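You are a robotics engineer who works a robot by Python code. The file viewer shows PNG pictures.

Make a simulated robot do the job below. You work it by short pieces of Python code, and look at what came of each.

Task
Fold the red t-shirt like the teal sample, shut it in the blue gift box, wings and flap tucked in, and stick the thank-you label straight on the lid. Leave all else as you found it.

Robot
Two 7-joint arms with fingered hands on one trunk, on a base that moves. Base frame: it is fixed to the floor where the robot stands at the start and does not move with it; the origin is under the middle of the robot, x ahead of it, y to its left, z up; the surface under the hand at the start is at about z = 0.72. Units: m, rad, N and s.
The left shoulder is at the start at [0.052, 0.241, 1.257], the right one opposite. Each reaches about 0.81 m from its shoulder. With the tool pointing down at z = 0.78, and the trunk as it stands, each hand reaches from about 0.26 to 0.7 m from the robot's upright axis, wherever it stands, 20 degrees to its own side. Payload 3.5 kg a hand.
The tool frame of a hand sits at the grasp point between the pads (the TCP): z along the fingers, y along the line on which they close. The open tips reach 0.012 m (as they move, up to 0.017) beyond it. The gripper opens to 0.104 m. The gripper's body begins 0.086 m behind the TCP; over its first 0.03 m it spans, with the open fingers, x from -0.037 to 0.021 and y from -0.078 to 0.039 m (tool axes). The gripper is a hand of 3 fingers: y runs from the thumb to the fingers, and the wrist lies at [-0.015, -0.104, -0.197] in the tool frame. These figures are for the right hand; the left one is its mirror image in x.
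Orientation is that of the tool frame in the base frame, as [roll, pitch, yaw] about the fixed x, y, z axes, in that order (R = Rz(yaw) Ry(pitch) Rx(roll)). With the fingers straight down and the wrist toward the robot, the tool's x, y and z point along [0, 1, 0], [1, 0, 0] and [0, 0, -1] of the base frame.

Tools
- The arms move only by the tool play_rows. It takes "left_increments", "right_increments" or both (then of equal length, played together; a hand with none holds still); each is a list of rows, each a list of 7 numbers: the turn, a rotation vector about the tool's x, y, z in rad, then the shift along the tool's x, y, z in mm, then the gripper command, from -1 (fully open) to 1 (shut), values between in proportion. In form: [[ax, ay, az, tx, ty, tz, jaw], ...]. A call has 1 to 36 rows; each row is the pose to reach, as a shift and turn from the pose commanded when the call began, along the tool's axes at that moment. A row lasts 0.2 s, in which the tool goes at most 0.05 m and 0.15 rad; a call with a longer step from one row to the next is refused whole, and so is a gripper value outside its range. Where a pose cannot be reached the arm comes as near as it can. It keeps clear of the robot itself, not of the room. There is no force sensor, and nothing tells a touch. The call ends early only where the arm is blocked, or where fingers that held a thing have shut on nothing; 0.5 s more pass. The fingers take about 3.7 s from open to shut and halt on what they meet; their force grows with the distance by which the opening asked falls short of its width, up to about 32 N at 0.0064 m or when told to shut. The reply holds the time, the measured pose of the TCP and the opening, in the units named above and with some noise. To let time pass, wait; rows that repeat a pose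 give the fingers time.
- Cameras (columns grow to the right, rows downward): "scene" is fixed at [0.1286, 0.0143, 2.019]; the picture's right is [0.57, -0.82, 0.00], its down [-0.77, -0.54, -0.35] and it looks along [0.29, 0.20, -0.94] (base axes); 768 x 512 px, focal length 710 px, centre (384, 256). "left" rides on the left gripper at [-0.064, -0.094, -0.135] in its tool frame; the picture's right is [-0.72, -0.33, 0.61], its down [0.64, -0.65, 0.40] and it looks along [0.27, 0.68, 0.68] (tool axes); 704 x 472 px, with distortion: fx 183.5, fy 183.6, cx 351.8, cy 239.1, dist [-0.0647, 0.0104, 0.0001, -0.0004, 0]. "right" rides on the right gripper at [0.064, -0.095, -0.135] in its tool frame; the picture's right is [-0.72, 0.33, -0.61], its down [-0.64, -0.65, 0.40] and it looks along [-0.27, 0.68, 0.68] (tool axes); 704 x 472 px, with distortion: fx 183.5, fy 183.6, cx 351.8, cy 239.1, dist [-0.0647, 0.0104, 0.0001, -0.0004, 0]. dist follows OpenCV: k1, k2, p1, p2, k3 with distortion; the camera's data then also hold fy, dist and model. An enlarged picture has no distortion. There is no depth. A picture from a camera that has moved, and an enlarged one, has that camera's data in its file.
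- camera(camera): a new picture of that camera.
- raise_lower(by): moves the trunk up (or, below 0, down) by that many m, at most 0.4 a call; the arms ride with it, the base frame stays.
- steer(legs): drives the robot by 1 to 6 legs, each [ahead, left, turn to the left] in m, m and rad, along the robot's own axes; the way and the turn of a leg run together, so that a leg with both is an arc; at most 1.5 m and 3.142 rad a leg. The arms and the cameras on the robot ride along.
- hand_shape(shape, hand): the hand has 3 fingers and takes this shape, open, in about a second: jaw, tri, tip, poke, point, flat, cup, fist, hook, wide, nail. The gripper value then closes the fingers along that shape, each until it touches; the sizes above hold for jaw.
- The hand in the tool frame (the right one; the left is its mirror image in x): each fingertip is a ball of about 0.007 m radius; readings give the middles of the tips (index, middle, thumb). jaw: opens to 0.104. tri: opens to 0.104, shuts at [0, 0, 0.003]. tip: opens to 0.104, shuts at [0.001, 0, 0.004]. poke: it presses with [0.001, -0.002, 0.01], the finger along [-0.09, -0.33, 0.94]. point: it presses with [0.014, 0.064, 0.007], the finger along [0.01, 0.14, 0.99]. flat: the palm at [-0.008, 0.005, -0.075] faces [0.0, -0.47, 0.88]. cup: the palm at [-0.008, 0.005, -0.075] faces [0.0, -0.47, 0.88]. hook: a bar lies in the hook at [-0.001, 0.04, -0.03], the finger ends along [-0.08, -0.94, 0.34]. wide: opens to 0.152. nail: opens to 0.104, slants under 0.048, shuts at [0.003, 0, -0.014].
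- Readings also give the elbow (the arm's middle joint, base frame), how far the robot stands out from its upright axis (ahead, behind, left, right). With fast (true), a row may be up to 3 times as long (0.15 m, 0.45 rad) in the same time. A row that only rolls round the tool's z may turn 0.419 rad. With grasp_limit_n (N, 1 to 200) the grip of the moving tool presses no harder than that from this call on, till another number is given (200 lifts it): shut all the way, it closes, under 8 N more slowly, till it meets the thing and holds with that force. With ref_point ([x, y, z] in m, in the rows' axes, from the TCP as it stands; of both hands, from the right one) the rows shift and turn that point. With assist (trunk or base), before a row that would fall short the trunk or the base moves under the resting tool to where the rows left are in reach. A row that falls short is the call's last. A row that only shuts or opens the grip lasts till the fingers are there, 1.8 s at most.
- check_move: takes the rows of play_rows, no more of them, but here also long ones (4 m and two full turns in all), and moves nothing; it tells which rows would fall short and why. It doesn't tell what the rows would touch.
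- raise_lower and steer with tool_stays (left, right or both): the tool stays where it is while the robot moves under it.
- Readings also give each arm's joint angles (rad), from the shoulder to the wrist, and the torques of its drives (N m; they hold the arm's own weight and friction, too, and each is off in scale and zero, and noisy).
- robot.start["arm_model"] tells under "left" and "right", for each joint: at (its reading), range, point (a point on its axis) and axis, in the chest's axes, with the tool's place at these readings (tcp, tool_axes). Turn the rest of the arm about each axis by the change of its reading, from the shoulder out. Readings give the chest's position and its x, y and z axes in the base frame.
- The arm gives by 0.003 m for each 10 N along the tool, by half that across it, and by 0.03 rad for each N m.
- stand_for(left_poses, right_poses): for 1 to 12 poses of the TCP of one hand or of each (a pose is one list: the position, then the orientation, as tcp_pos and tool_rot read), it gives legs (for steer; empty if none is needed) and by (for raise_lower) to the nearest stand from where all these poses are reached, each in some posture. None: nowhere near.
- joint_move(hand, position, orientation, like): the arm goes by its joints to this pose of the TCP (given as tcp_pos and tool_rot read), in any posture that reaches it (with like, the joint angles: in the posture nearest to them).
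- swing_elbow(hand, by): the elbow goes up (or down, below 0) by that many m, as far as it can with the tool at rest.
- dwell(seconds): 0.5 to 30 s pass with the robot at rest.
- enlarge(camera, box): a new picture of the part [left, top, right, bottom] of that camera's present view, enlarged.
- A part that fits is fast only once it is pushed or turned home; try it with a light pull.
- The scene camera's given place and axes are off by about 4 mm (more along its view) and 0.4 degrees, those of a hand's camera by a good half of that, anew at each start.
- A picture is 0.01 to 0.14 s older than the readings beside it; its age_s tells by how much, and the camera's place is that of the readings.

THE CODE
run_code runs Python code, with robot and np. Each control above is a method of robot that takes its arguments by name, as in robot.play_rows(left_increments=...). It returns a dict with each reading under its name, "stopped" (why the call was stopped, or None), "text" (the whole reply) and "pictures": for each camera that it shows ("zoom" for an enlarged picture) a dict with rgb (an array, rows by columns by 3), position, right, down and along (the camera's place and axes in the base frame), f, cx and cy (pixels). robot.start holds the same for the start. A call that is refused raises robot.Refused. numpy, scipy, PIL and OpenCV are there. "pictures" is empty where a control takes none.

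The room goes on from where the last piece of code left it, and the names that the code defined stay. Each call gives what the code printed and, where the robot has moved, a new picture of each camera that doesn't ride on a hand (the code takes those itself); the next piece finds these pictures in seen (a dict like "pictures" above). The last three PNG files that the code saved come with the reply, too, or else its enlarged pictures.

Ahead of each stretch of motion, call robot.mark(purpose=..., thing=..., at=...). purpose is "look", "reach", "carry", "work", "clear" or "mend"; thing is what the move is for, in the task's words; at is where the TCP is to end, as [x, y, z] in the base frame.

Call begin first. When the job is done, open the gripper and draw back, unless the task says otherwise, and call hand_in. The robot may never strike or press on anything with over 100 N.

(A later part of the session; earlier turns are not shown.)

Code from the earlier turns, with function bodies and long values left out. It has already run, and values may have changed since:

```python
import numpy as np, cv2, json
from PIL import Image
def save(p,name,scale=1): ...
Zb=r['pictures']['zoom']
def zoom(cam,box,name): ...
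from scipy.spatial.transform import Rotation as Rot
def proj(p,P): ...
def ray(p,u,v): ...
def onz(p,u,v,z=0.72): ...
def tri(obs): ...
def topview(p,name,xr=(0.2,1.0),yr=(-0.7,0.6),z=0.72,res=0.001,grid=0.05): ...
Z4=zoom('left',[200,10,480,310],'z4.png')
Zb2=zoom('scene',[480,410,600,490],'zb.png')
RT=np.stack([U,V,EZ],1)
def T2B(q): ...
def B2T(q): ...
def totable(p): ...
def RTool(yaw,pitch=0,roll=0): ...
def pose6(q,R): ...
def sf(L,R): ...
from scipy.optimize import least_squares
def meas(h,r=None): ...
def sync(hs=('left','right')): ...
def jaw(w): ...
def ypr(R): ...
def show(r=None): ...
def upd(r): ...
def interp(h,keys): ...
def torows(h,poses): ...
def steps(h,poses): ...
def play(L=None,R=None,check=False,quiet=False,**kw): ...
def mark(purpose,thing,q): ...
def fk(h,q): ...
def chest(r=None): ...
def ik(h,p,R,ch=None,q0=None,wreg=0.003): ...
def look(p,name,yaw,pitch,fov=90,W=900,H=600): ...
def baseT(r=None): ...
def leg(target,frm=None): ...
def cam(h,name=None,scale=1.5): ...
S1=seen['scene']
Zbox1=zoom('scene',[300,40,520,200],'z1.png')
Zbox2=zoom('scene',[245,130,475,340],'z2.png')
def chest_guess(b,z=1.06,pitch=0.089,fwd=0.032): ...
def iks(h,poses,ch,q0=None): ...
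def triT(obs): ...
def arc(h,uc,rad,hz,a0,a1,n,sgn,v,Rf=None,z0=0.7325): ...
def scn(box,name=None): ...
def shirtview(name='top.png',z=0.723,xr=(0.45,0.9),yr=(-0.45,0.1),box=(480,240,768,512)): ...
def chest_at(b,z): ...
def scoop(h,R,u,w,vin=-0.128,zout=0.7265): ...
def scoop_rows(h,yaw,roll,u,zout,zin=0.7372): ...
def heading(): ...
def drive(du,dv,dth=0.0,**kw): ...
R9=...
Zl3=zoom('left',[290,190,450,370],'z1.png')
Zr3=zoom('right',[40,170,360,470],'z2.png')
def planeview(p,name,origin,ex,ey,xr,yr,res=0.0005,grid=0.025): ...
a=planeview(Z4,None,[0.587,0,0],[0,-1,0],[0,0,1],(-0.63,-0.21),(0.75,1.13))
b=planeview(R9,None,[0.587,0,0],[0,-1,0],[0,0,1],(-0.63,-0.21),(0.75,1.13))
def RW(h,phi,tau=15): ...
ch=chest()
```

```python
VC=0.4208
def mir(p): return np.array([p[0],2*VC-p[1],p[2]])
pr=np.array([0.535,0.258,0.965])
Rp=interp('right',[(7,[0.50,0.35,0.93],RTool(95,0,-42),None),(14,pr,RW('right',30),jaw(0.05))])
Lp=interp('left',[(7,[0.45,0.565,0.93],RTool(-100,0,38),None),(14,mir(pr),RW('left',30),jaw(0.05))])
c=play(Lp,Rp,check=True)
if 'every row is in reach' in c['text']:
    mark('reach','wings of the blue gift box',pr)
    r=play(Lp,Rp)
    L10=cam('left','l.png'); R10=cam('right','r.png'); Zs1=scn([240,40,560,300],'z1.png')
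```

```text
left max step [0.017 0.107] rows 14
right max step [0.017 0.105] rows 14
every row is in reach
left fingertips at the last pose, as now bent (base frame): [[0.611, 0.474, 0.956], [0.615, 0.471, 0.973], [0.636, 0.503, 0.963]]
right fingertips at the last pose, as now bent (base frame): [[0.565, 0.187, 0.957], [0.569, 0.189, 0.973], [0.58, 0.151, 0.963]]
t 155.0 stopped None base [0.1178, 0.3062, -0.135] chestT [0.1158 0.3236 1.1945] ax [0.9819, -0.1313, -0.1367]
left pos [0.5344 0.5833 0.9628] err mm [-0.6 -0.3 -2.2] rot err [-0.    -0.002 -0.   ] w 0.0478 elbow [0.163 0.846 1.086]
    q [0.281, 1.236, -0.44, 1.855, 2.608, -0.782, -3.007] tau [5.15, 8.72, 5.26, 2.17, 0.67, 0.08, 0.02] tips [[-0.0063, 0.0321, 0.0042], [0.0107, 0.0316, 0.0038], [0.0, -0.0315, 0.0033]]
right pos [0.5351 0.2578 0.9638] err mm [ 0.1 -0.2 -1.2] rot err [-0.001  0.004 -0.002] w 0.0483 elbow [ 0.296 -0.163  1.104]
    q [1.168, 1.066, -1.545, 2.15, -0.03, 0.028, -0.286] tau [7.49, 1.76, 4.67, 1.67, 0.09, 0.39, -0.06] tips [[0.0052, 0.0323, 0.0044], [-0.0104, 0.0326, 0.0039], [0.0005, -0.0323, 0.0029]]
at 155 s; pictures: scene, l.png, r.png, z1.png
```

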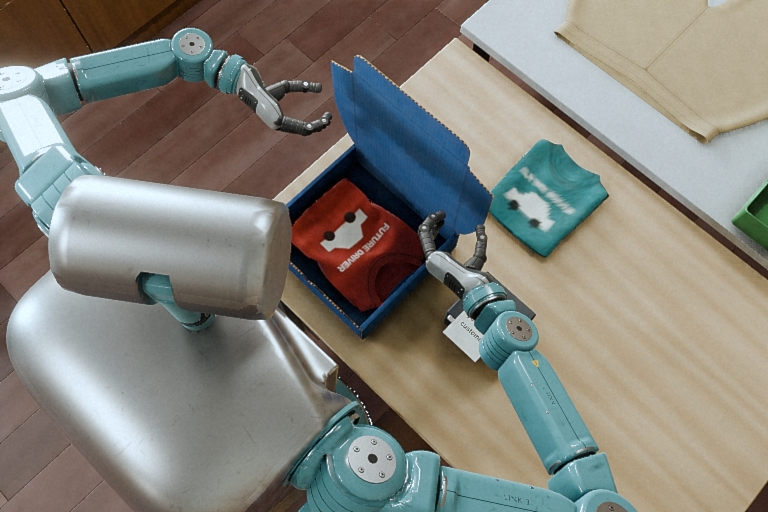

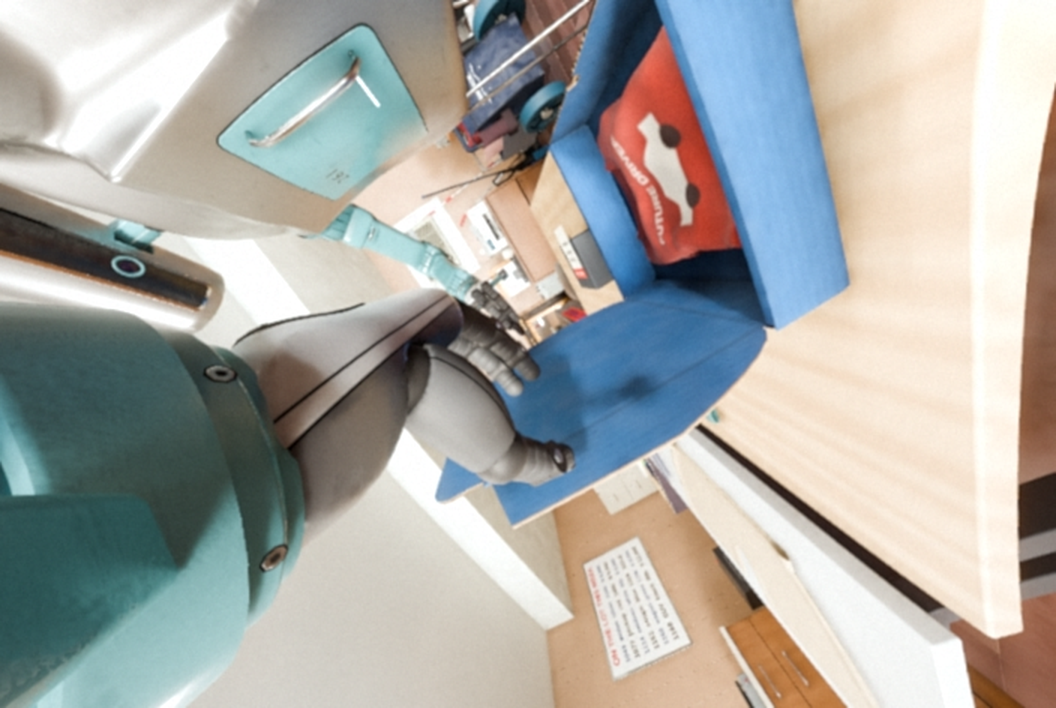

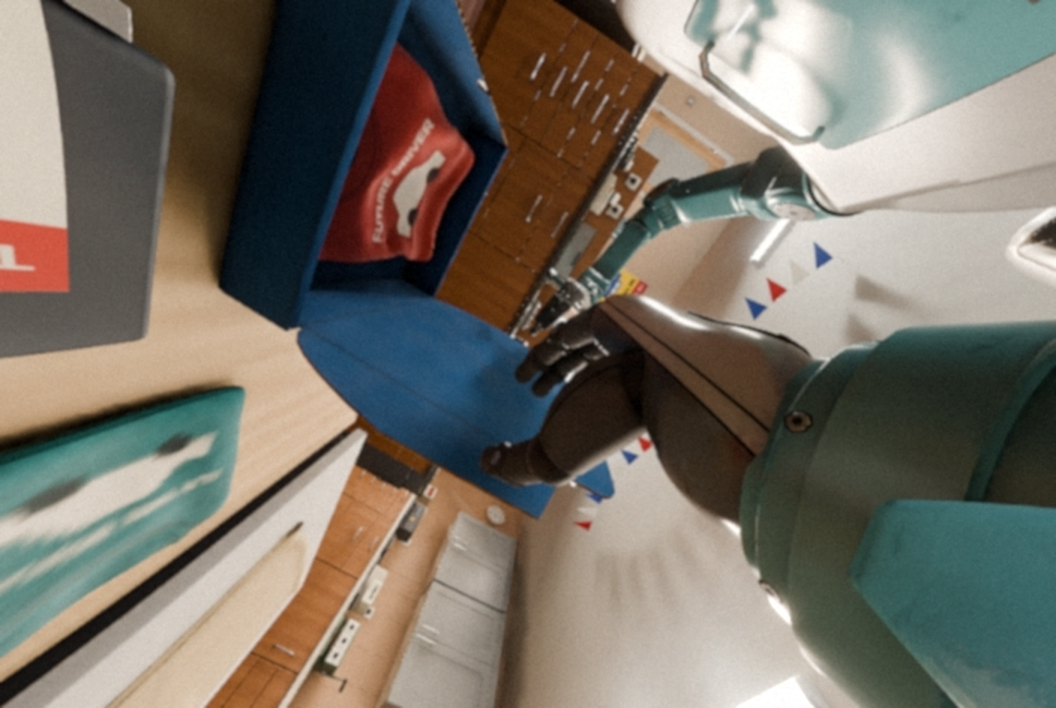

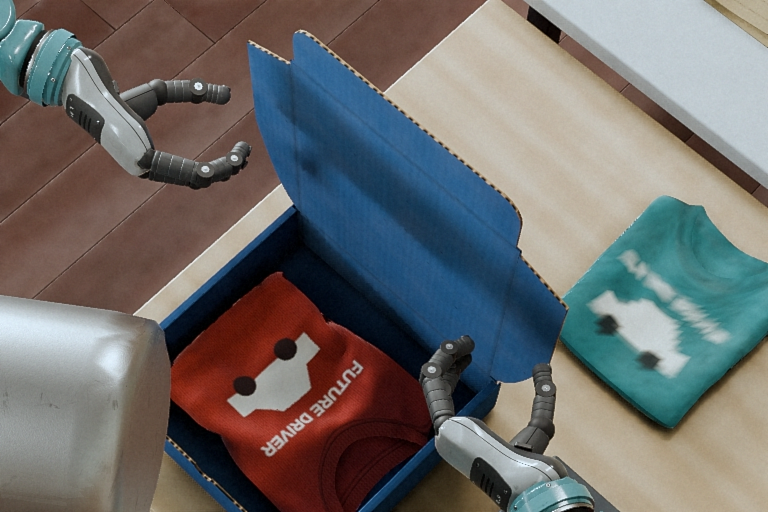

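```python
Za=scn([225,45,375,155],'z1.png'); Zb3=scn([400,170,520,290],'z2.png')
ims=[]
for h,Z in (('left',Za),('right',Zb3)):
    p,R=meas(h); ims.append(planeview(Z,None,p,R[:,1],R[:,2],(-0.09,0.09),(-0.14,0.06),res=0.0003,grid=0.01))
Image.fromarray(np.hstack(ims)).save('hand.png')
print('left wing corner',triT([(L10,513/1.5,526/1.5),(Z4,194,287)]),'right',triT([(R10,539/1.5,518/1.5),(Z4,378,59)]))
```

```text
left wing corner (array([0.5886, 0.6015, 1.0156]), [[-0.2, 0.1], [0.2, 0.0]]) right (array([0.5863, 0.2403, 1.0129]), [[1.6, 1.9], [0.3, 3.3]])
at 155 s; pictures: z1.png, z2.png, hand.png
```

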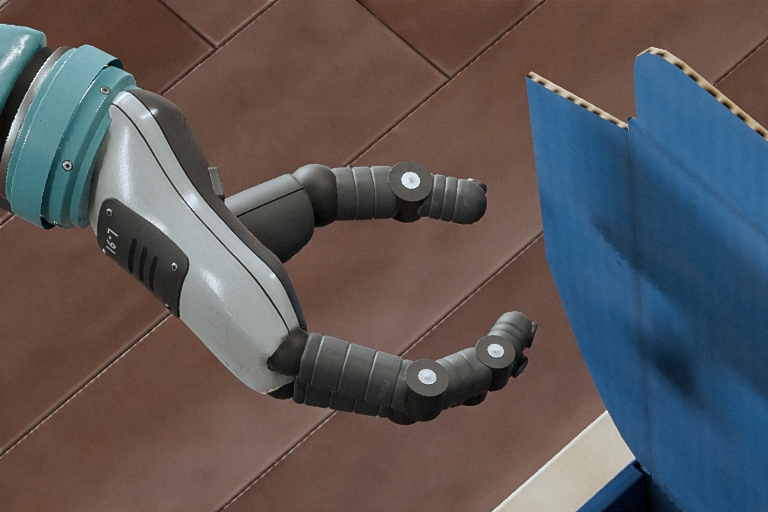

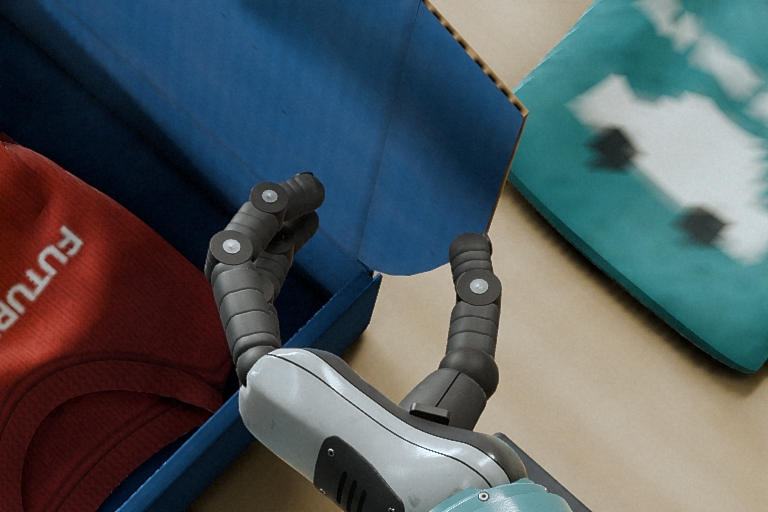

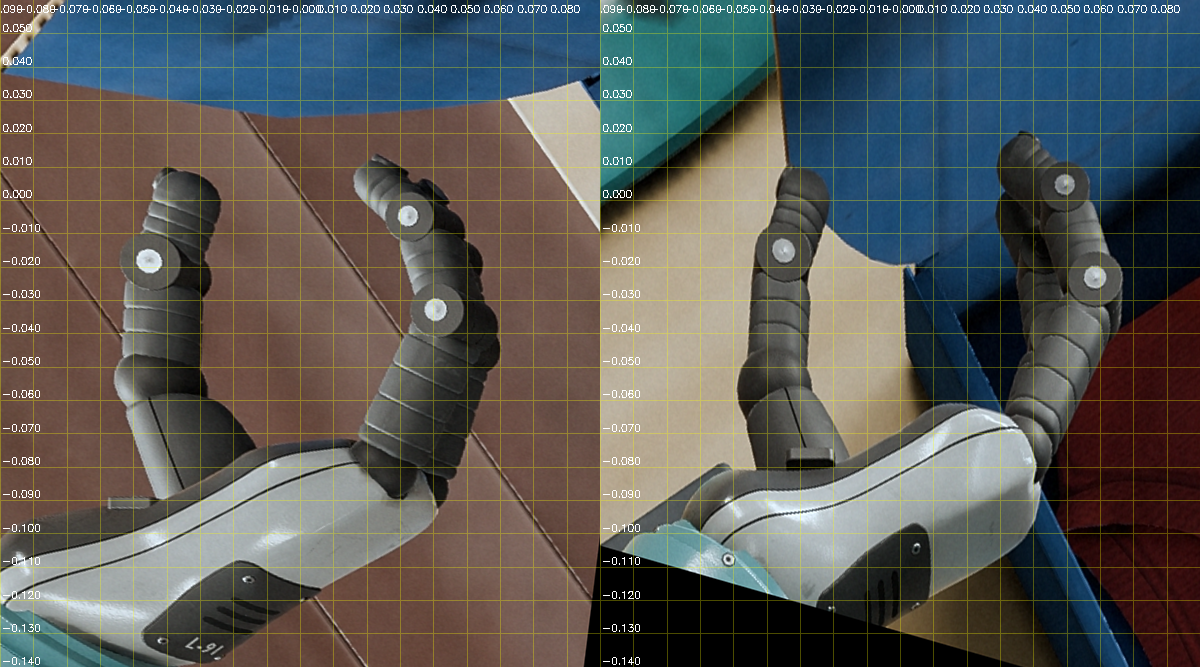

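```python
CR={'right':np.array([0.5875,0.2945,0.965]),'left':np.array([0.5885,0.547,0.965])}
def wingpose(h,kind,uv,phi,w,tau=15,z=None):
    s=1 if h=='right' else -1; R=RW(h,phi,tau)
    tip={'F':np.array([-0.0107*s,w/2+0.0075,0.004]),'T':np.array([0,-(w/2+0.0075),0.003])}[kind]
    o=R@tip; p=CR[h]+np.array([uv[0],s*uv[1],0])-np.array([o[0],o[1],0])
    if z is not None: p[2]=z
    return p,R,jaw(w)
def both(keys):
    return [interp(h,[(k[0],*wingpose(h,*k[1:])) for k in keys]) for h in('left','right')]
KA=[(5,'F',(-0.030,-0.030),42,0.046),(7,'F',(-0.018,-0.022),42,0.046),(11,'F',(-0.011,0.004),42,0.040)]
KB=[(14,'F',(-0.0085,0.006),28,0.036),(18,'F',(-0.0085,0.010),12,0.031),(21,'F',(-0.0085,0.014),0,0.026)]
KC=[(26,'T',(-0.036,-0.008),0,0.030),(29,'T',(-0.039,0.006),2,0.032),(33,'T',(-0.033,0.021),4,0.032)]
Lp,Rp=both(KA+KB+KC)
c=play(Lp,Rp,check=True)
iks('left',[Lp[i][:2] for i in (4,10,13,17,20,25,32)],chest())
```

```text
left max step [0.012 0.081] rows 33
right max step [0.012 0.081] rows 33
every row is in reach
left fingertips at the last pose, as now bent (base frame): [[0.619, 0.376, 0.956], [0.623, 0.375, 0.972], [0.634, 0.438, 0.962]]
right fingertips at the last pose, as now bent (base frame): [[0.603, 0.277, 0.957], [0.607, 0.277, 0.973], [0.597, 0.213, 0.963]]
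l [0.574 0.604 0.965] q [ 0.66  1.03 -0.58  1.43  2.48 -1.26 -2.97] e 0.000 0.000 elbow [0.23 0.82 1.06]
l [0.591 0.568 0.965] q [ 0.72  0.95 -0.62  1.45  2.41 -1.19 -2.91] e 0.000 0.000 elbow [0.24 0.8  1.05]
l [0.586 0.567 0.965] q [ 0.53  1.08 -0.57  1.74  2.42 -0.78 -2.84] e 0.000 0.000 elbow [0.2  0.83 1.06]
l [0.578 0.561 0.965] q [ 0.44  1.21 -0.66  2.02  2.37 -0.25 -2.71] e 0.000 0.000 elbow [0.18 0.84 1.08]
l [0.573 0.554 0.965] q [ 0.69  1.27 -1.04  2.19  2.65  0.2  -2.93] e 0.000 0.001 elbow [0.19 0.85 1.1 ]
l [0.55  0.533 0.965] q [ 0.68  1.27 -1.09  2.29  2.65  0.31 -2.98] e 0.000 0.000 elbow [0.19 0.85 1.1 ]
l [0.551 0.503 0.965] q [ 0.86  1.22 -1.28  2.27  2.66  0.3  -2.98] e 0.000 0.000 elbow [0.21 0.84 1.1 ]
at 155 s; pictures: scene
```

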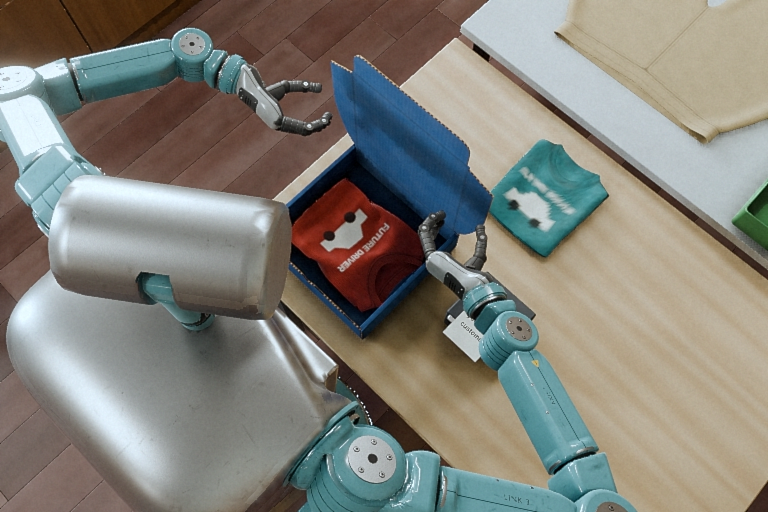

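```python
KA=[(4,'F',(-0.042,-0.034),42,0.046),(7,'F',(-0.018,-0.026),42,0.046),(11,'F',(-0.011,0.004),42,0.040)]
Lp,Rp=both(KA+KB)
print([np.round((p+R@np.array([0,-(0.052*(1-j)/2+0.0075),0.003])-CR['right'])[:2],3).tolist() for p,R,j in Rp])
mark('work','wings of the blue gift box',Rp[-1][0])
r=play(Lp[:18],Rp[:18])
Zs1=scn([280,40,540,300],'z1.png'); L10=cam('left','l.png'); R10=cam('right','r.png')
```

```text
[[-0.027, -0.072], [-0.019, -0.078], [-0.012, -0.082], [-0.004, -0.082], [0.005, -0.081], [0.014, -0.078], [0.02, -0.074], [0.022, -0.066], [0.023, -0.055], [0.023, -0.045], [0.023, -0.039], [0.02, -0.04], [0.016, -0.041], [0.012, -0.041], [0.008, -0.04], [0.005, -0.039], [0.001, -0.038], [-0.003, -0.036], [-0.006, -0.033], [-0.009, -0.03], [-0.012, -0.027]]
t 159.1 stopped None base [0.1178, 0.3062, -0.135] chestT [0.116  0.3236 1.1944] ax [0.9818, -0.1313, -0.1369]
left pos [0.5784 0.5622 0.9634] err mm [ 0.1  1.3 -1.6] rot err [ 0.001 -0.004 -0.002] w 0.0315 elbow [0.167 0.826 1.045]
    q [0.262, 1.082, -0.398, 2.016, 2.012, -0.382, -2.428] tau [5.33, 5.46, 4.05, 4.96, 0.53, 0.02, 0.12] tips [[-0.0053, 0.0228, 0.0041], [0.0106, 0.0211, 0.0044], [-0.0001, -0.0273, 0.0039]]
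right pos [0.5784 0.2779 0.9634] err mm [ 1.1 -2.8 -1.6] rot err [ 0.002  0.009 -0.001] w 0.0309 elbow [ 0.319 -0.123  1.057]
    q [1.014, 0.866, -1.375, 2.164, -0.138, -0.454, -0.199] tau [7.51, -1.19, 4.76, 3.65, -0.34, 1.27, 0.01] tips [[0.0057, 0.0201, 0.0024], [-0.0111, 0.0219, 0.0036], [-0.0004, -0.0226, 0.003]]
at 159 s; pictures: scene, z1.png, l.png, r.png
```

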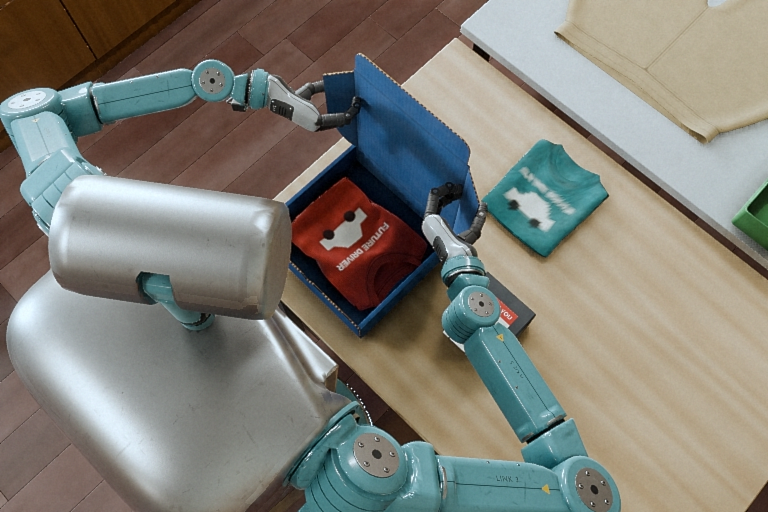

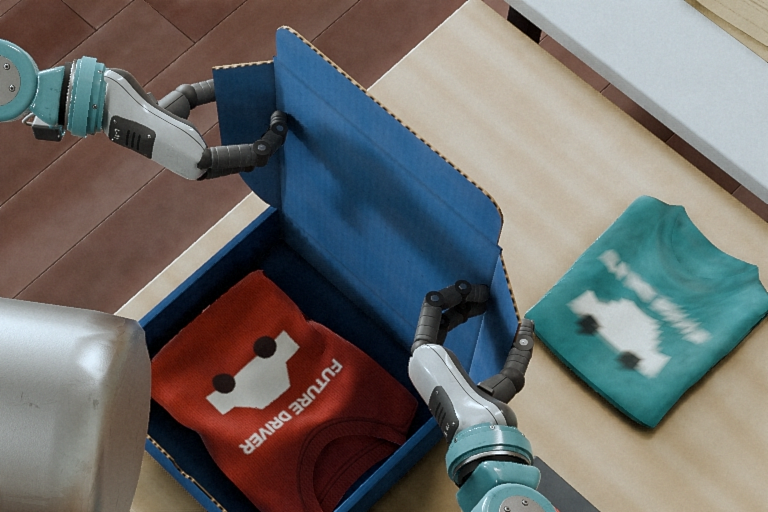

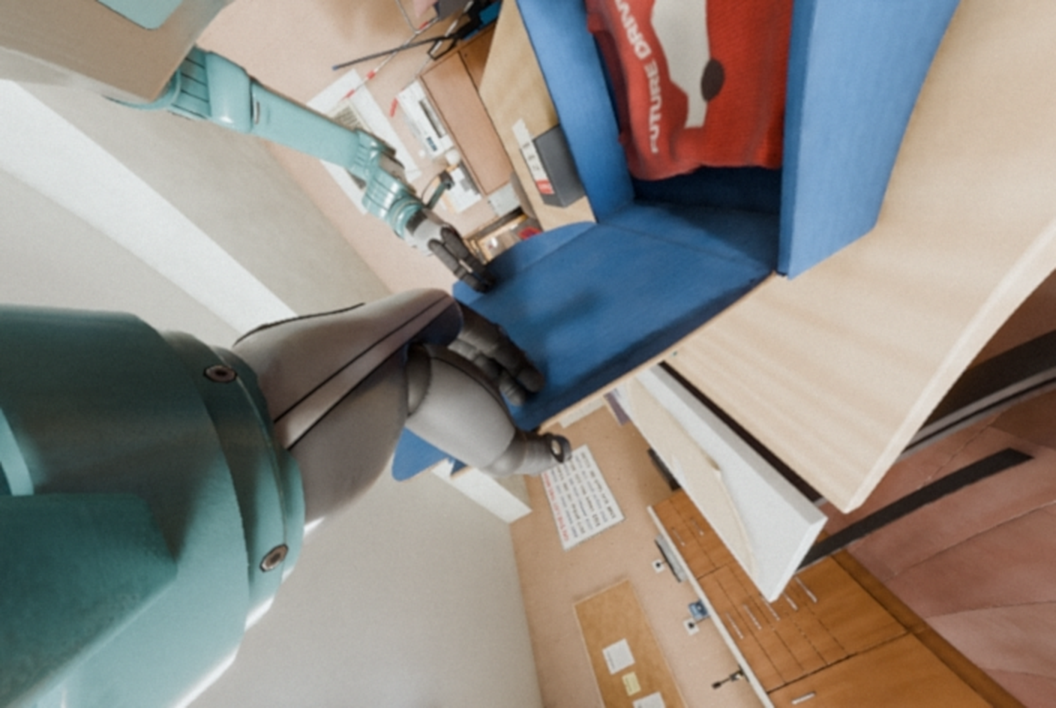

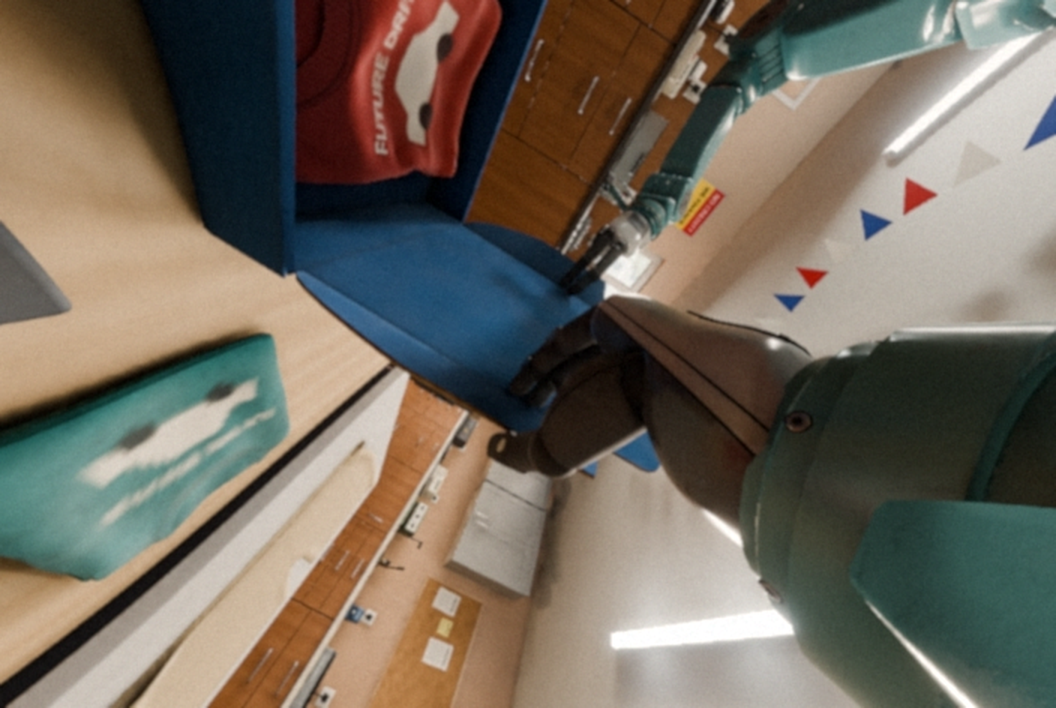

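```python
def wingang(Z,pl,cl,pr_,cr_,zc=1.033,zw=1.015):
    out=[]
    for s,p,c in((-1,pl,cl),(1,pr_,cr_)):
        a=B2T(onz(Z,*p,zw)); b=B2T(onz(Z,*c,zc)); d=a-b
        print('crease',b[:2],'corner',a[:2],'len %.3f'%np.linalg.norm(d[:2]),'angle %.0f'%np.degrees(np.arctan2(-d[0],-s*d[1])))
wingang(Zbox1,(132,69),(200,104),(652,500),(575,415))
wingang(Zs1,(214,68),(274,61),(521,323),(499,249))
print('box FR bottom',B2T(onz(seen['scene'],363,339)),B2T(onz(S1,363,339)))
```

```text
crease [0.5845 0.5546] corner [0.5833 0.6052] len 0.051 angle 1
crease [0.5855 0.2973] corner [0.5855 0.2443] len 0.053 angle 0
crease [0.5885 0.5548] corner [0.5565 0.5958] len 0.052 angle 38
crease [0.5883 0.3026] corner [0.5601 0.2513] len 0.059 angle 29
box FR bottom [0.3275 0.2871 0.72  ] [0.3275 0.2871 0.72  ]
at 159 s; pictures: none, as the robot has not moved
```

```python
KC=[(4,'T',(-0.014,-0.028),2,0.032),(8,'T',(-0.026,-0.017),-2,0.034),(11,'T',(-0.032,-0.008),0,0.034)]
Lp,Rp=both(KC)
c=play(Lp,Rp,check=True)
if 'every row is in reach' in c['text']:
    r=play(Lp,Rp)
    Zs1=scn([280,40,540,300],'z1.png'); L10=cam('left','l.png'); R10=cam('right','r.png')
```

```text
left max step [0.004 0.044] rows 11
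right max step [0.004 0.044] rows 11
every row is in reach
left fingertips at the last pose, as now bent (base frame): [[0.63, 0.412, 0.956], [0.634, 0.412, 0.972], [0.639, 0.461, 0.962]]
right fingertips at the last pose, as now bent (base frame): [[0.602, 0.239, 0.957], [0.605, 0.24, 0.973], [0.595, 0.193, 0.963]]
t 162.0 stopped None base [0.1178, 0.3062, -0.135] chestT [0.1154 0.3236 1.1953] ax [0.982, -0.1314, -0.136]
left pos [0.5538 0.5325 0.9629] err mm [ 0.2  2.  -2.1] rot err [ 0.009  0.    -0.001] w 0.0334 elbow [0.212 0.848 1.125]
    q [1.059, 1.283, -1.517, 2.272, 2.426, 0.384, -2.691] tau [6.2, 1.8, 3.98, 4.16, -0.29, -0.69, 0.14] tips [[-0.0058, 0.0239, 0.004], [0.0117, 0.0241, 0.004], [-0.0002, -0.024, 0.0033]]
right pos [0.5527 0.309  0.9633] err mm [ 0.1 -2.  -1.7] rot err [ 0.003  0.004 -0.006] w 0.0355 elbow [ 0.326 -0.071  1.007]
    q [0.88, 0.646, -1.349, 2.251, -0.298, -0.915, -0.213] tau [7.85, -1.26, 3.94, 3.4, -0.57, 1.05, -0.02] tips [[0.0061, 0.0245, 0.0039], [-0.0108, 0.0239, 0.0042], [-0.0011, -0.0335, 0.0039]]
at 162 s; pictures: scene, z1.png, l.png, r.png
```

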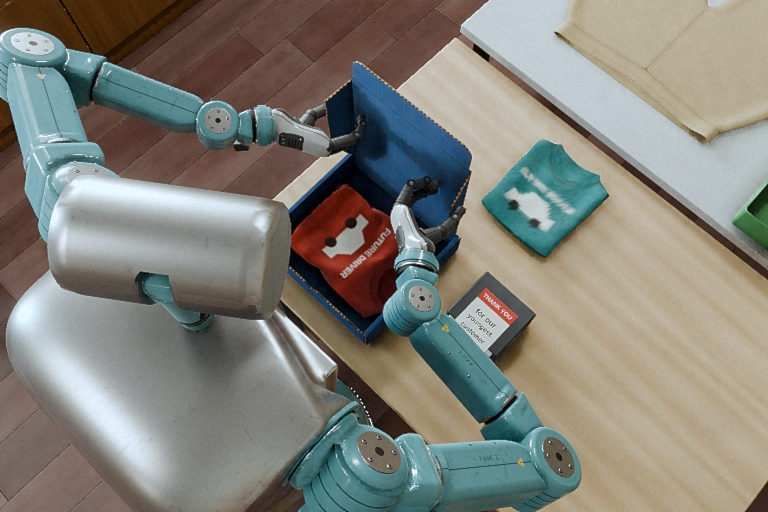

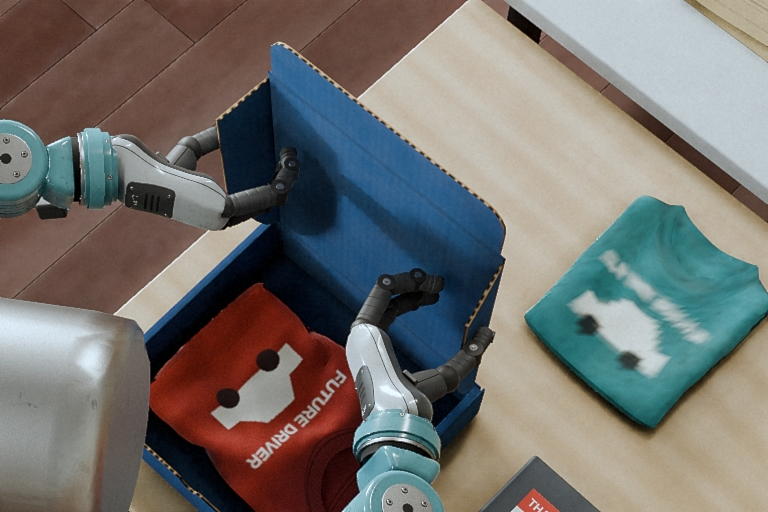

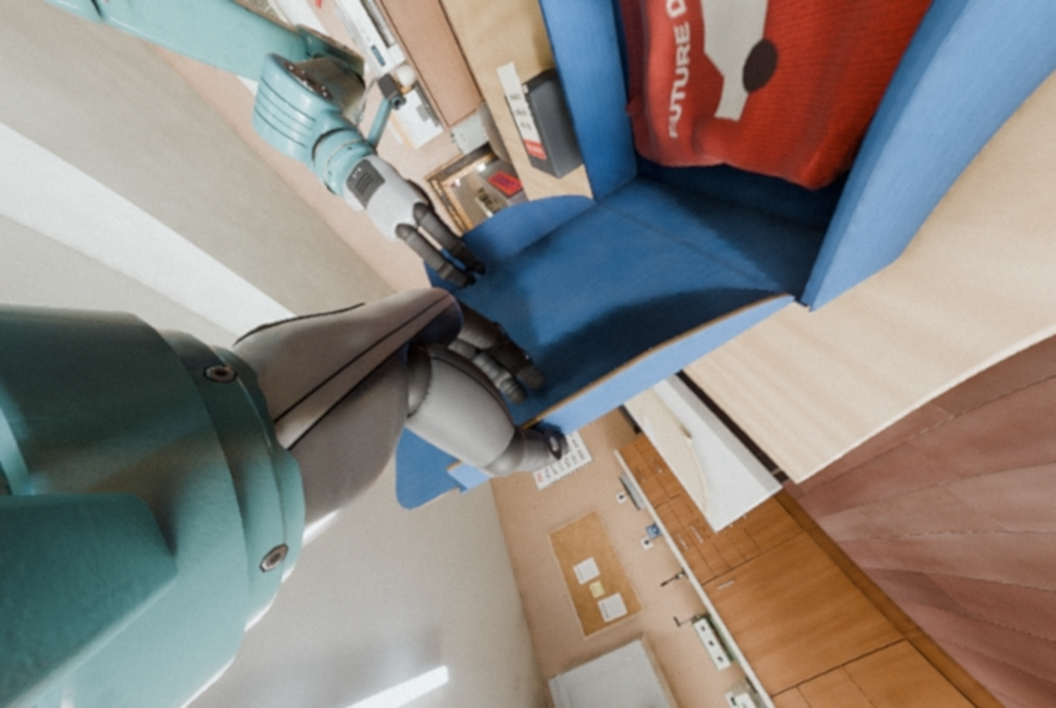

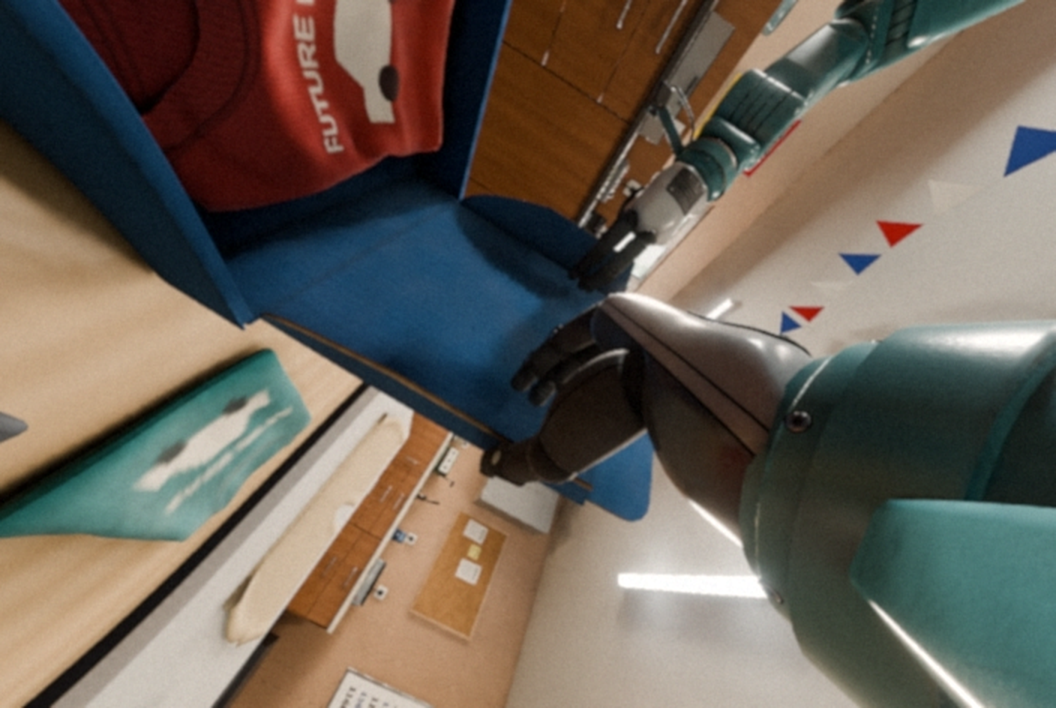

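```python
pl_=np.array([0.5344,0.5833,0.9628])+RW('left',30)@np.array([0,-0.0315,0.0033]); pr_=np.array([0.5351,0.2578,0.9638])+RW('right',30)@np.array([0.0005,-0.0323,0.0029])
OBS=[(Zb,(356,494),[0.3307,0.2828,0.72]),(Zbox1,(132,69),[0.5875,0.602,1.0165]),(Zbox1,(652,500),[0.5865,0.2400,1.0155]),(Za,(466,202),pl_),(Zb3,(471,254),pr_),(Zb2,(164,304),[0.3573,-0.0494,0.7215]),
     (Zbox2,(131,247),[0.3283,0.5625,0.785]),(Zbox2,(627,254),[0.591,0.283,0.785])]
for (a,b,c_,d) in (((190,236),(468,399),(324,120),'TL'),):
    pass
def fixs(p,x):
    q=dict(p); Rr=Rot.from_rotvec(x[:3]).as_matrix()
    for k in('right','down','along'): q[k]=Rr@p[k]
    q['position']=p['position']+x[3:]; return q
def res(x): return np.r_[np.concatenate([(proj(fixs(p,x),T2B(X))[0]-uv)/p['f']*1.25/0.001 for p,uv,X in OBS]),x[:3]/0.005,x[3:]/0.005]
s=least_squares(res,np.zeros(6)); XS=s.x; print(np.degrees(XS[:3]),XS[3:],np.round(res(XS),1))
_scn=scn
def scn(box,name=None): return fixs(_scn(box,name),XS)
# box model: origin at the middle of the hinge, x toward the back
BW,BD,BH=0.280,0.2615,0.065; LW,LL,FL=0.2525,0.2555,0.057
WP=[(0.004,0.0),(0.006,0.008),(0.015,0.016),(0.04,0.031),(0.075,0.045),(0.111,0.054),(0.231,0.054),(0.249,0.0)]
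def boxpts(b):
    u,v,yaw,lid,wl,wr,fl=b[:7]; Rz=Rot.from_euler('z',np.radians(yaw)).as_matrix(); o=np.array([u,v,0.786]); W=lambda p:o+Rz@np.asarray(p,float)
    D={}
    for n,x,y in(('FR',-0.259,-0.14),('FL',-0.259,0.14),('BR',0.0025,-0.14),('BL',0.0025,0.14)):
        D[n+'t']=W([x,y,-0.001]); D[n+'b']=W([x,y,-0.066])
    a=np.radians(lid); e=np.array([-np.cos(a),0,np.sin(a)]); n=np.array([-np.sin(a),0,-np.cos(a)]); Y=np.array([0,1.,0])
    for s,nm,w in((1,'L',wl),(-1,'R',wr)):
        w=np.radians(w); d=s*Y*np.cos(w)+n*np.sin(w)
        for i,(r_,x) in enumerate(WP): D['W%s%d'%(nm,i)]=W(e*r_+s*Y*LW/2+d*x)
        D['lid'+nm]=W(e*LL+s*Y*LW/2)
        f=np.radians(fl); fd=e*np.cos(f)+n*np.sin(f)
        D['F%s0'%nm]=W(e*LL+s*Y*0.1225); D['F%s1'%nm]=W(e*LL+s*Y*0.1225+fd*0.036); D['F%s2'%nm]=W(e*LL+s*Y*0.116+fd*0.051); D['F%s3'%nm]=W(e*LL+s*Y*0.101+fd*FL)
    return D
EDG=[['FRt','FLt','BLt','BRt','FRt'],['FRb','FLb','BLb','BRb','FRb'],['FRt','FRb'],['FLt','FLb'],['BRt','BRb'],['BLt','BLb'],['WL%d'%i for i in range(8)]+['WL0'],['WR%d'%i for i in range(8)]+['WR0'],['WL7','lidL','lidR','WR7'],['FL0','FL1','FL2','FL3','FR3','FR2','FR1','FR0']]
def overlay(p,b,name,scale=1):
    D=boxpts(b); im=np.ascontiguousarray(p['rgb']).astype(np.uint8).copy()
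    if scale!=1: im=cv2.resize(im,None,fx=scale,fy=scale,interpolation=cv2.INTER_CUBIC)
    for E in EDG:
        P=np.concatenate([np.linspace(D[a],D[c],12) for a,c in zip(E,E[1:])]); uv=(proj(p,P@RT.T)+0.5)*scale-0.5
        for a,c in zip(uv,uv[1:]):
            if np.abs(a).max()<3000 and np.abs(c).max()<3000 and np.linalg.norm(a-c)<200: cv2.line(im,tuple(np.round(a*8).astype(int)),tuple(np.round(c*8).astype(int)),(255,255,0),1,cv2.LINE_AA,3)
    Image.fromarray(im).save(name)
def fitbox(b0,obs,free):
    b0=np.array(b0,float)
    def f(x):
        b=b0.copy(); b[free]=x; D=boxpts(b); return np.concatenate([(proj(p,T2B(D[n]))[0]-uv)/p['f']*np.linalg.norm(T2B(D[n])-p['position'])*1000 for p,n,uv in obs])
    s=least_squares(f,b0[free],x_scale=[[0.01,0.01,1,1,1,1,1][i] for i in free]); b=b0.copy(); b[free]=s.x; print('box',b,'res mm',np.round(f(s.x),1)); return b
B0=np.array([0.588,0.4215,0,90,0,0,0]); overlay(fixs(S1,XS),B0,'o0.png',1.5)
Zs1=scn([240,40,520,360],'z1.png'); Zs2=scn([320,220,480,360],'z2.png')
```

```text
[-0.1373 -0.1782  0.076 ] [-0.0006 -0.0016 -0.    ] [-0.2  0.6  1.5 -1.5 -0.3  2.7 -0.8  1.5 -1.8 -1.8  2.  -0.4 -0.5 -1.5  0.2  0.3 -0.5 -0.6  0.3 -0.1 -0.3 -0. ]
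at 162 s; pictures: o0.png, z1.png, z2.png
```

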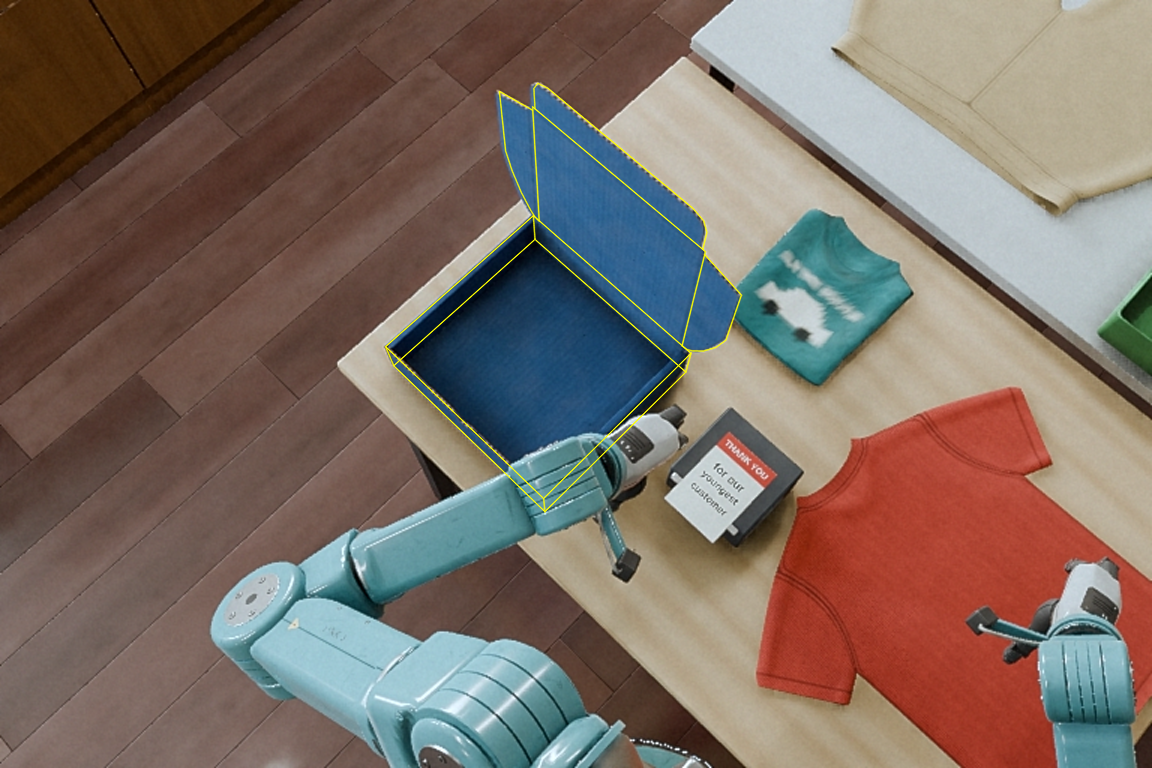

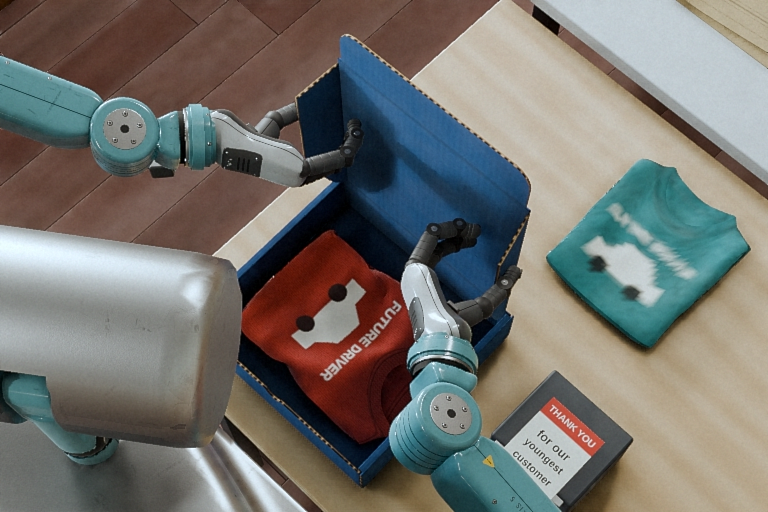

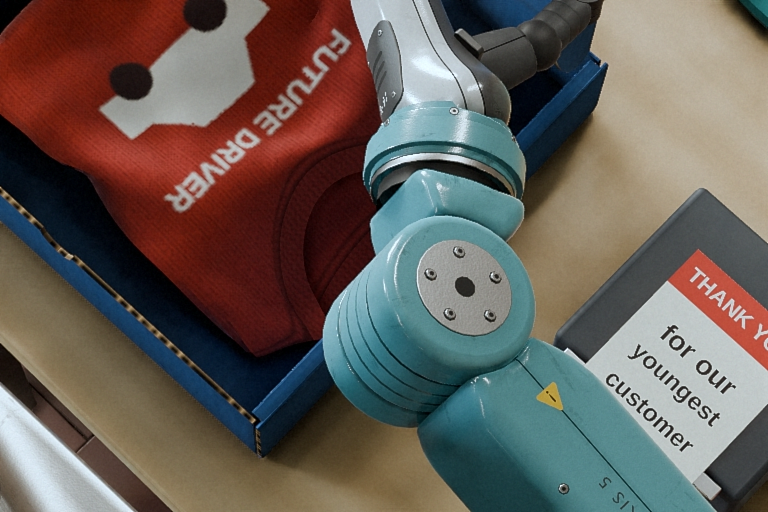

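```python
B1=fitbox([0.585,0.415,0,88,80,80,0],[(Zs2,'FRb',(262,459)),(Zs2,'FRt',(255,428)),(Zs2,'BRt',(607,65)),(Zs2,'BRb',(598,102)),(Zs1,'WL6',(296,98)),(Zs1,'WL7',(337,65)),(Zs1,'WR6',(499,268)),(Zs1,'WR7',(528,213)),(L10,'BLt',(810/1.5,308/1.5)),(L10,'WL6',(447/1.5,469/1.5)),(R10,'BRt',(243/1.5,328/1.5))],[0,1,2,3,4,5])
overlay(Zs1,B1,'o1.png',1.4); overlay(L10,B1,'o2.png',1.5); overlay(R10,B1,'o3.png',1.5)
```

```text
box [ 0.5806  0.417   1.7671 89.5754 76.8832 75.8502  0.    ] res mm [-0.5  1.4  1.7  1.3 -0.3 -0.3 -2.3  4.3 -1.6  0.8  0.6 -1.8  1.1 -2.4 -1.3  0.1  0.2  5.1 -4.   0.8 -1.1  2.9]
at 162 s; pictures: o1.png, o2.png, o3.png
```

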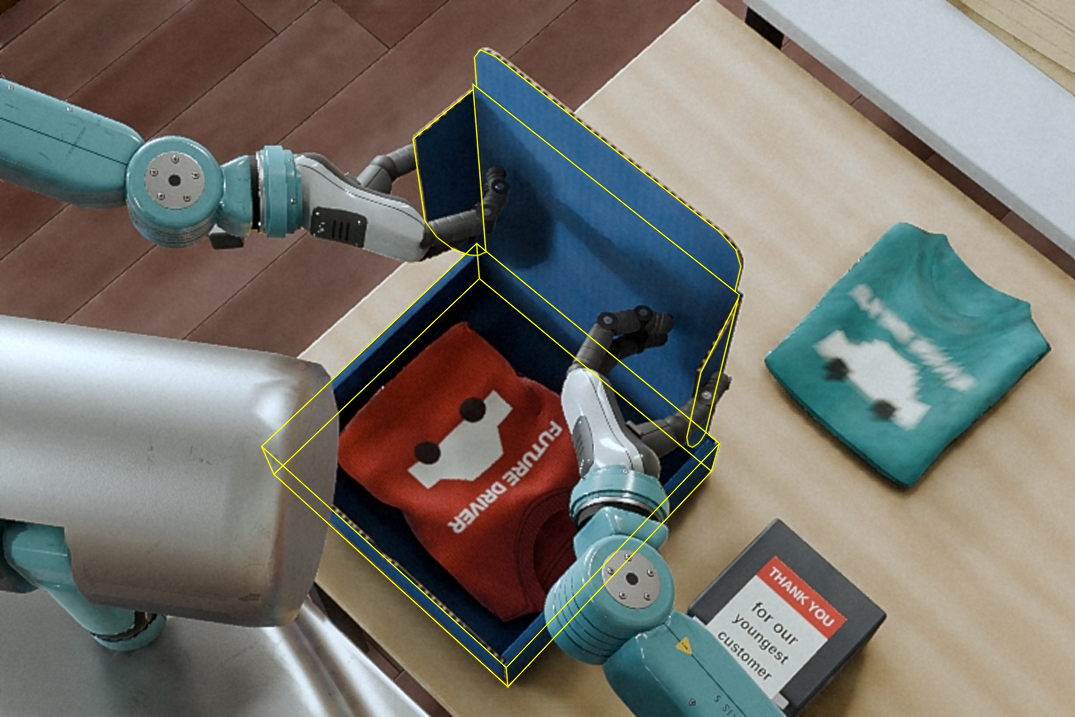

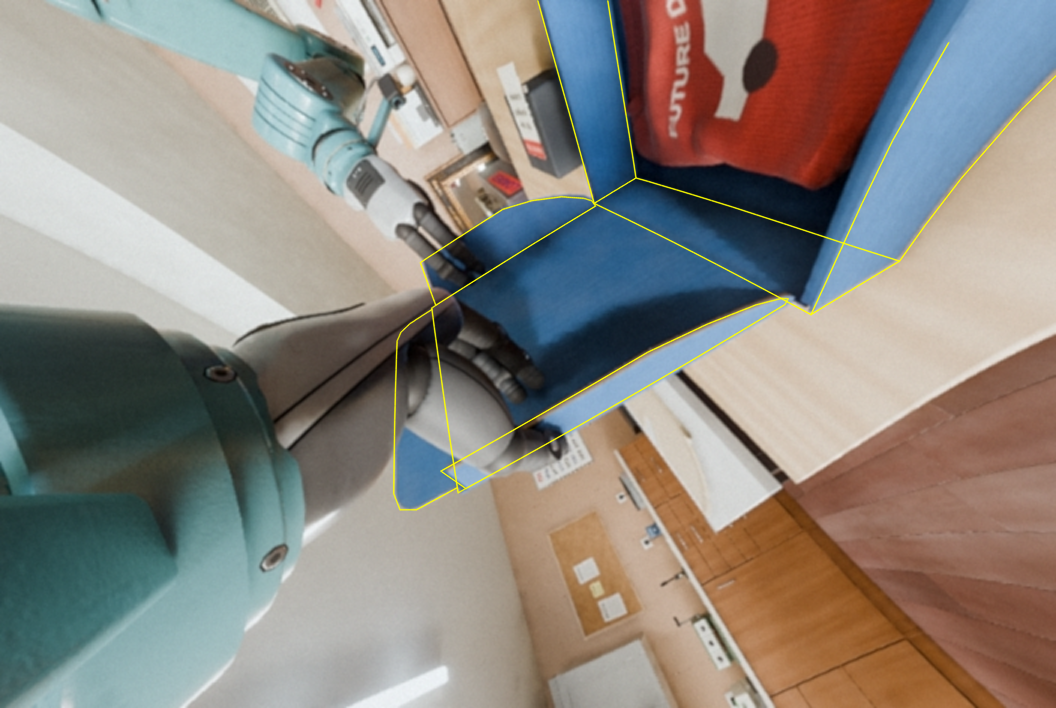

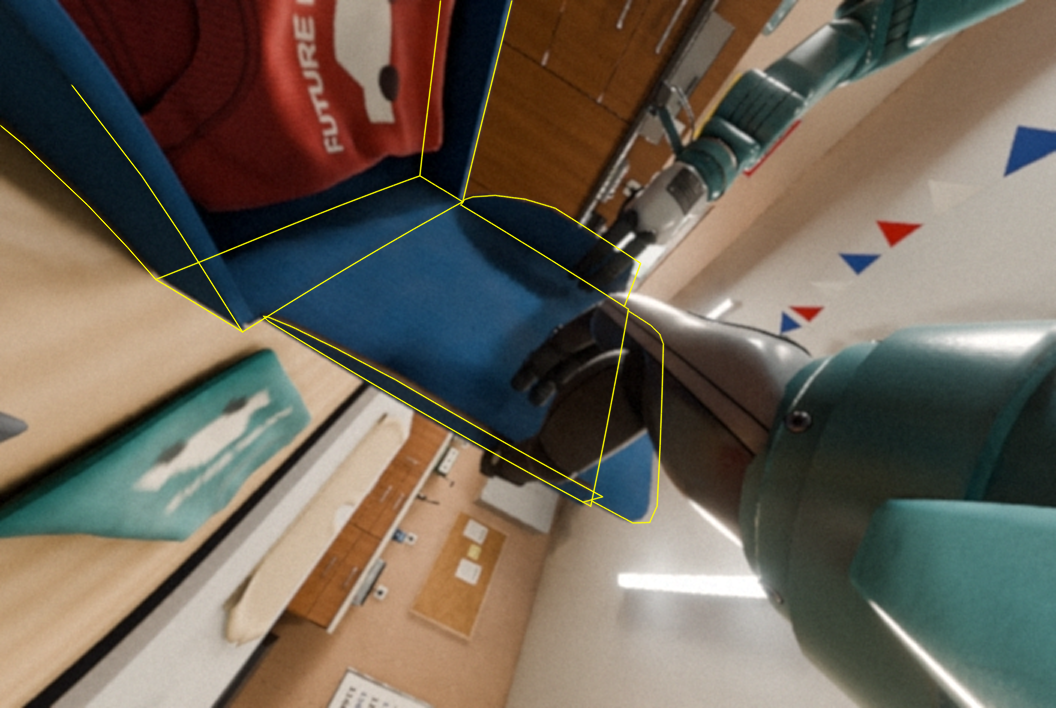

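```python
def setCR(b):
    D=boxpts(b)
    for h,n in(('left','L'),('right','R')):
        a,c=D['W%s0'%n],D['W%s7'%n]; t=(0.965-a[2])/(c[2]-a[2]); CR[h]=a+t*(c-a)
setCR(B1); print(CR)
Lp,Rp=both([(4,'T',(-0.021,-0.034),4,0.044),(7,'T',(-0.030,-0.042),10,0.050)])
r=play(Lp,Rp)
Zs1=scn([280,40,540,300],'z1.png')
```

```text
{'right': array([0.5832, 0.2908, 0.965 ]), 'left': array([0.5754, 0.5431, 0.965 ])}
t 164.0 stopped None base [0.1178, 0.3062, -0.135] chestT [0.1157 0.3236 1.1952] ax [0.9819, -0.1314, -0.1362]
left pos [0.5369 0.5529 0.9627] err mm [ 0.  -0.8 -2.3] rot err [-0.002  0.    -0.001] w 0.0504 elbow [0.18  0.859 1.141]
    q [0.922, 1.401, -1.358, 2.187, 1.059, 0.168, -1.349] tau [5.27, 5.17, 4.66, 1.78, 0.02, 0.85, 0.08] tips [[-0.0062, 0.0318, 0.004], [0.011, 0.0329, 0.0039], [0.0007, -0.0346, 0.0031]]
right pos [0.5455 0.2799 0.9638] err mm [ 0.8 -0.4 -1.2] rot err [ 0.002 -0.     0.   ] w 0.0488 elbow [ 0.304 -0.124  1.042]
    q [0.909, 0.869, -1.347, 2.283, -0.227, -0.583, -0.199] tau [7.7, 2.03, 4.23, 2.46, -0.32, 0.39, -0.08] tips [[0.0057, 0.032, 0.0038], [-0.0102, 0.0321, 0.0042], [0.0003, -0.0335, 0.0035]]
at 164 s; pictures: scene, z1.png
```

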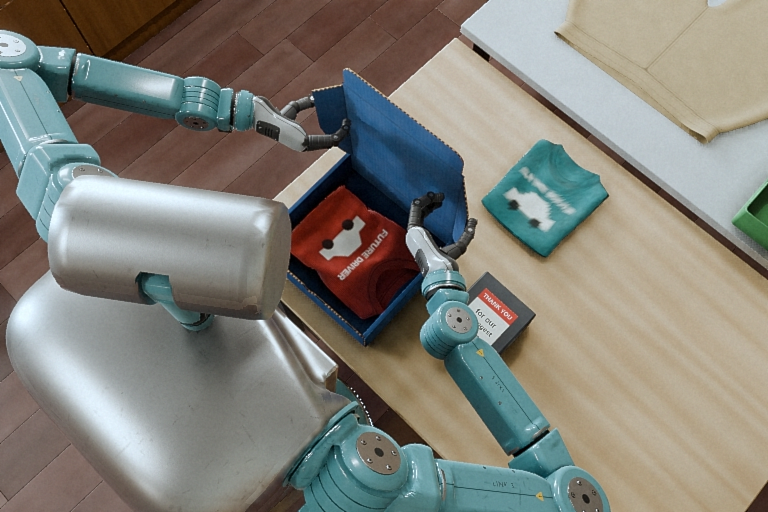

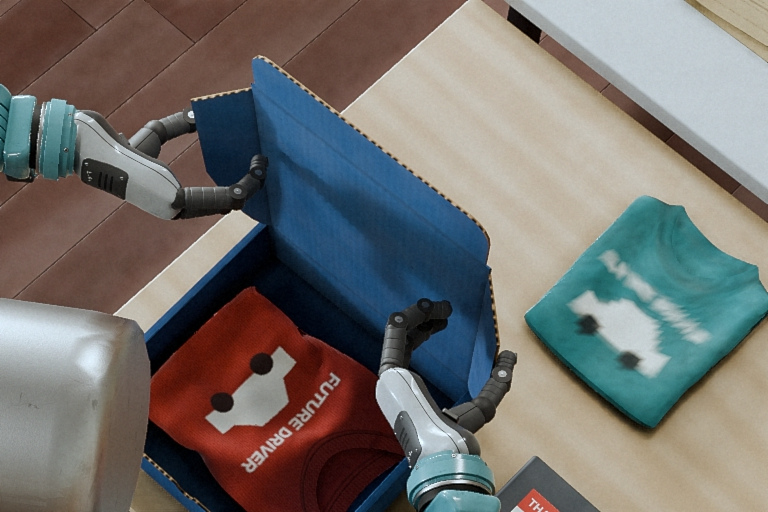

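```python
Zs2=scn([320,220,480,360],'z2.png'); L10=cam('left','l.png'); R10=cam('right','r.png')
```

```text
at 164 s; pictures: z2.png, l.png, r.png
```

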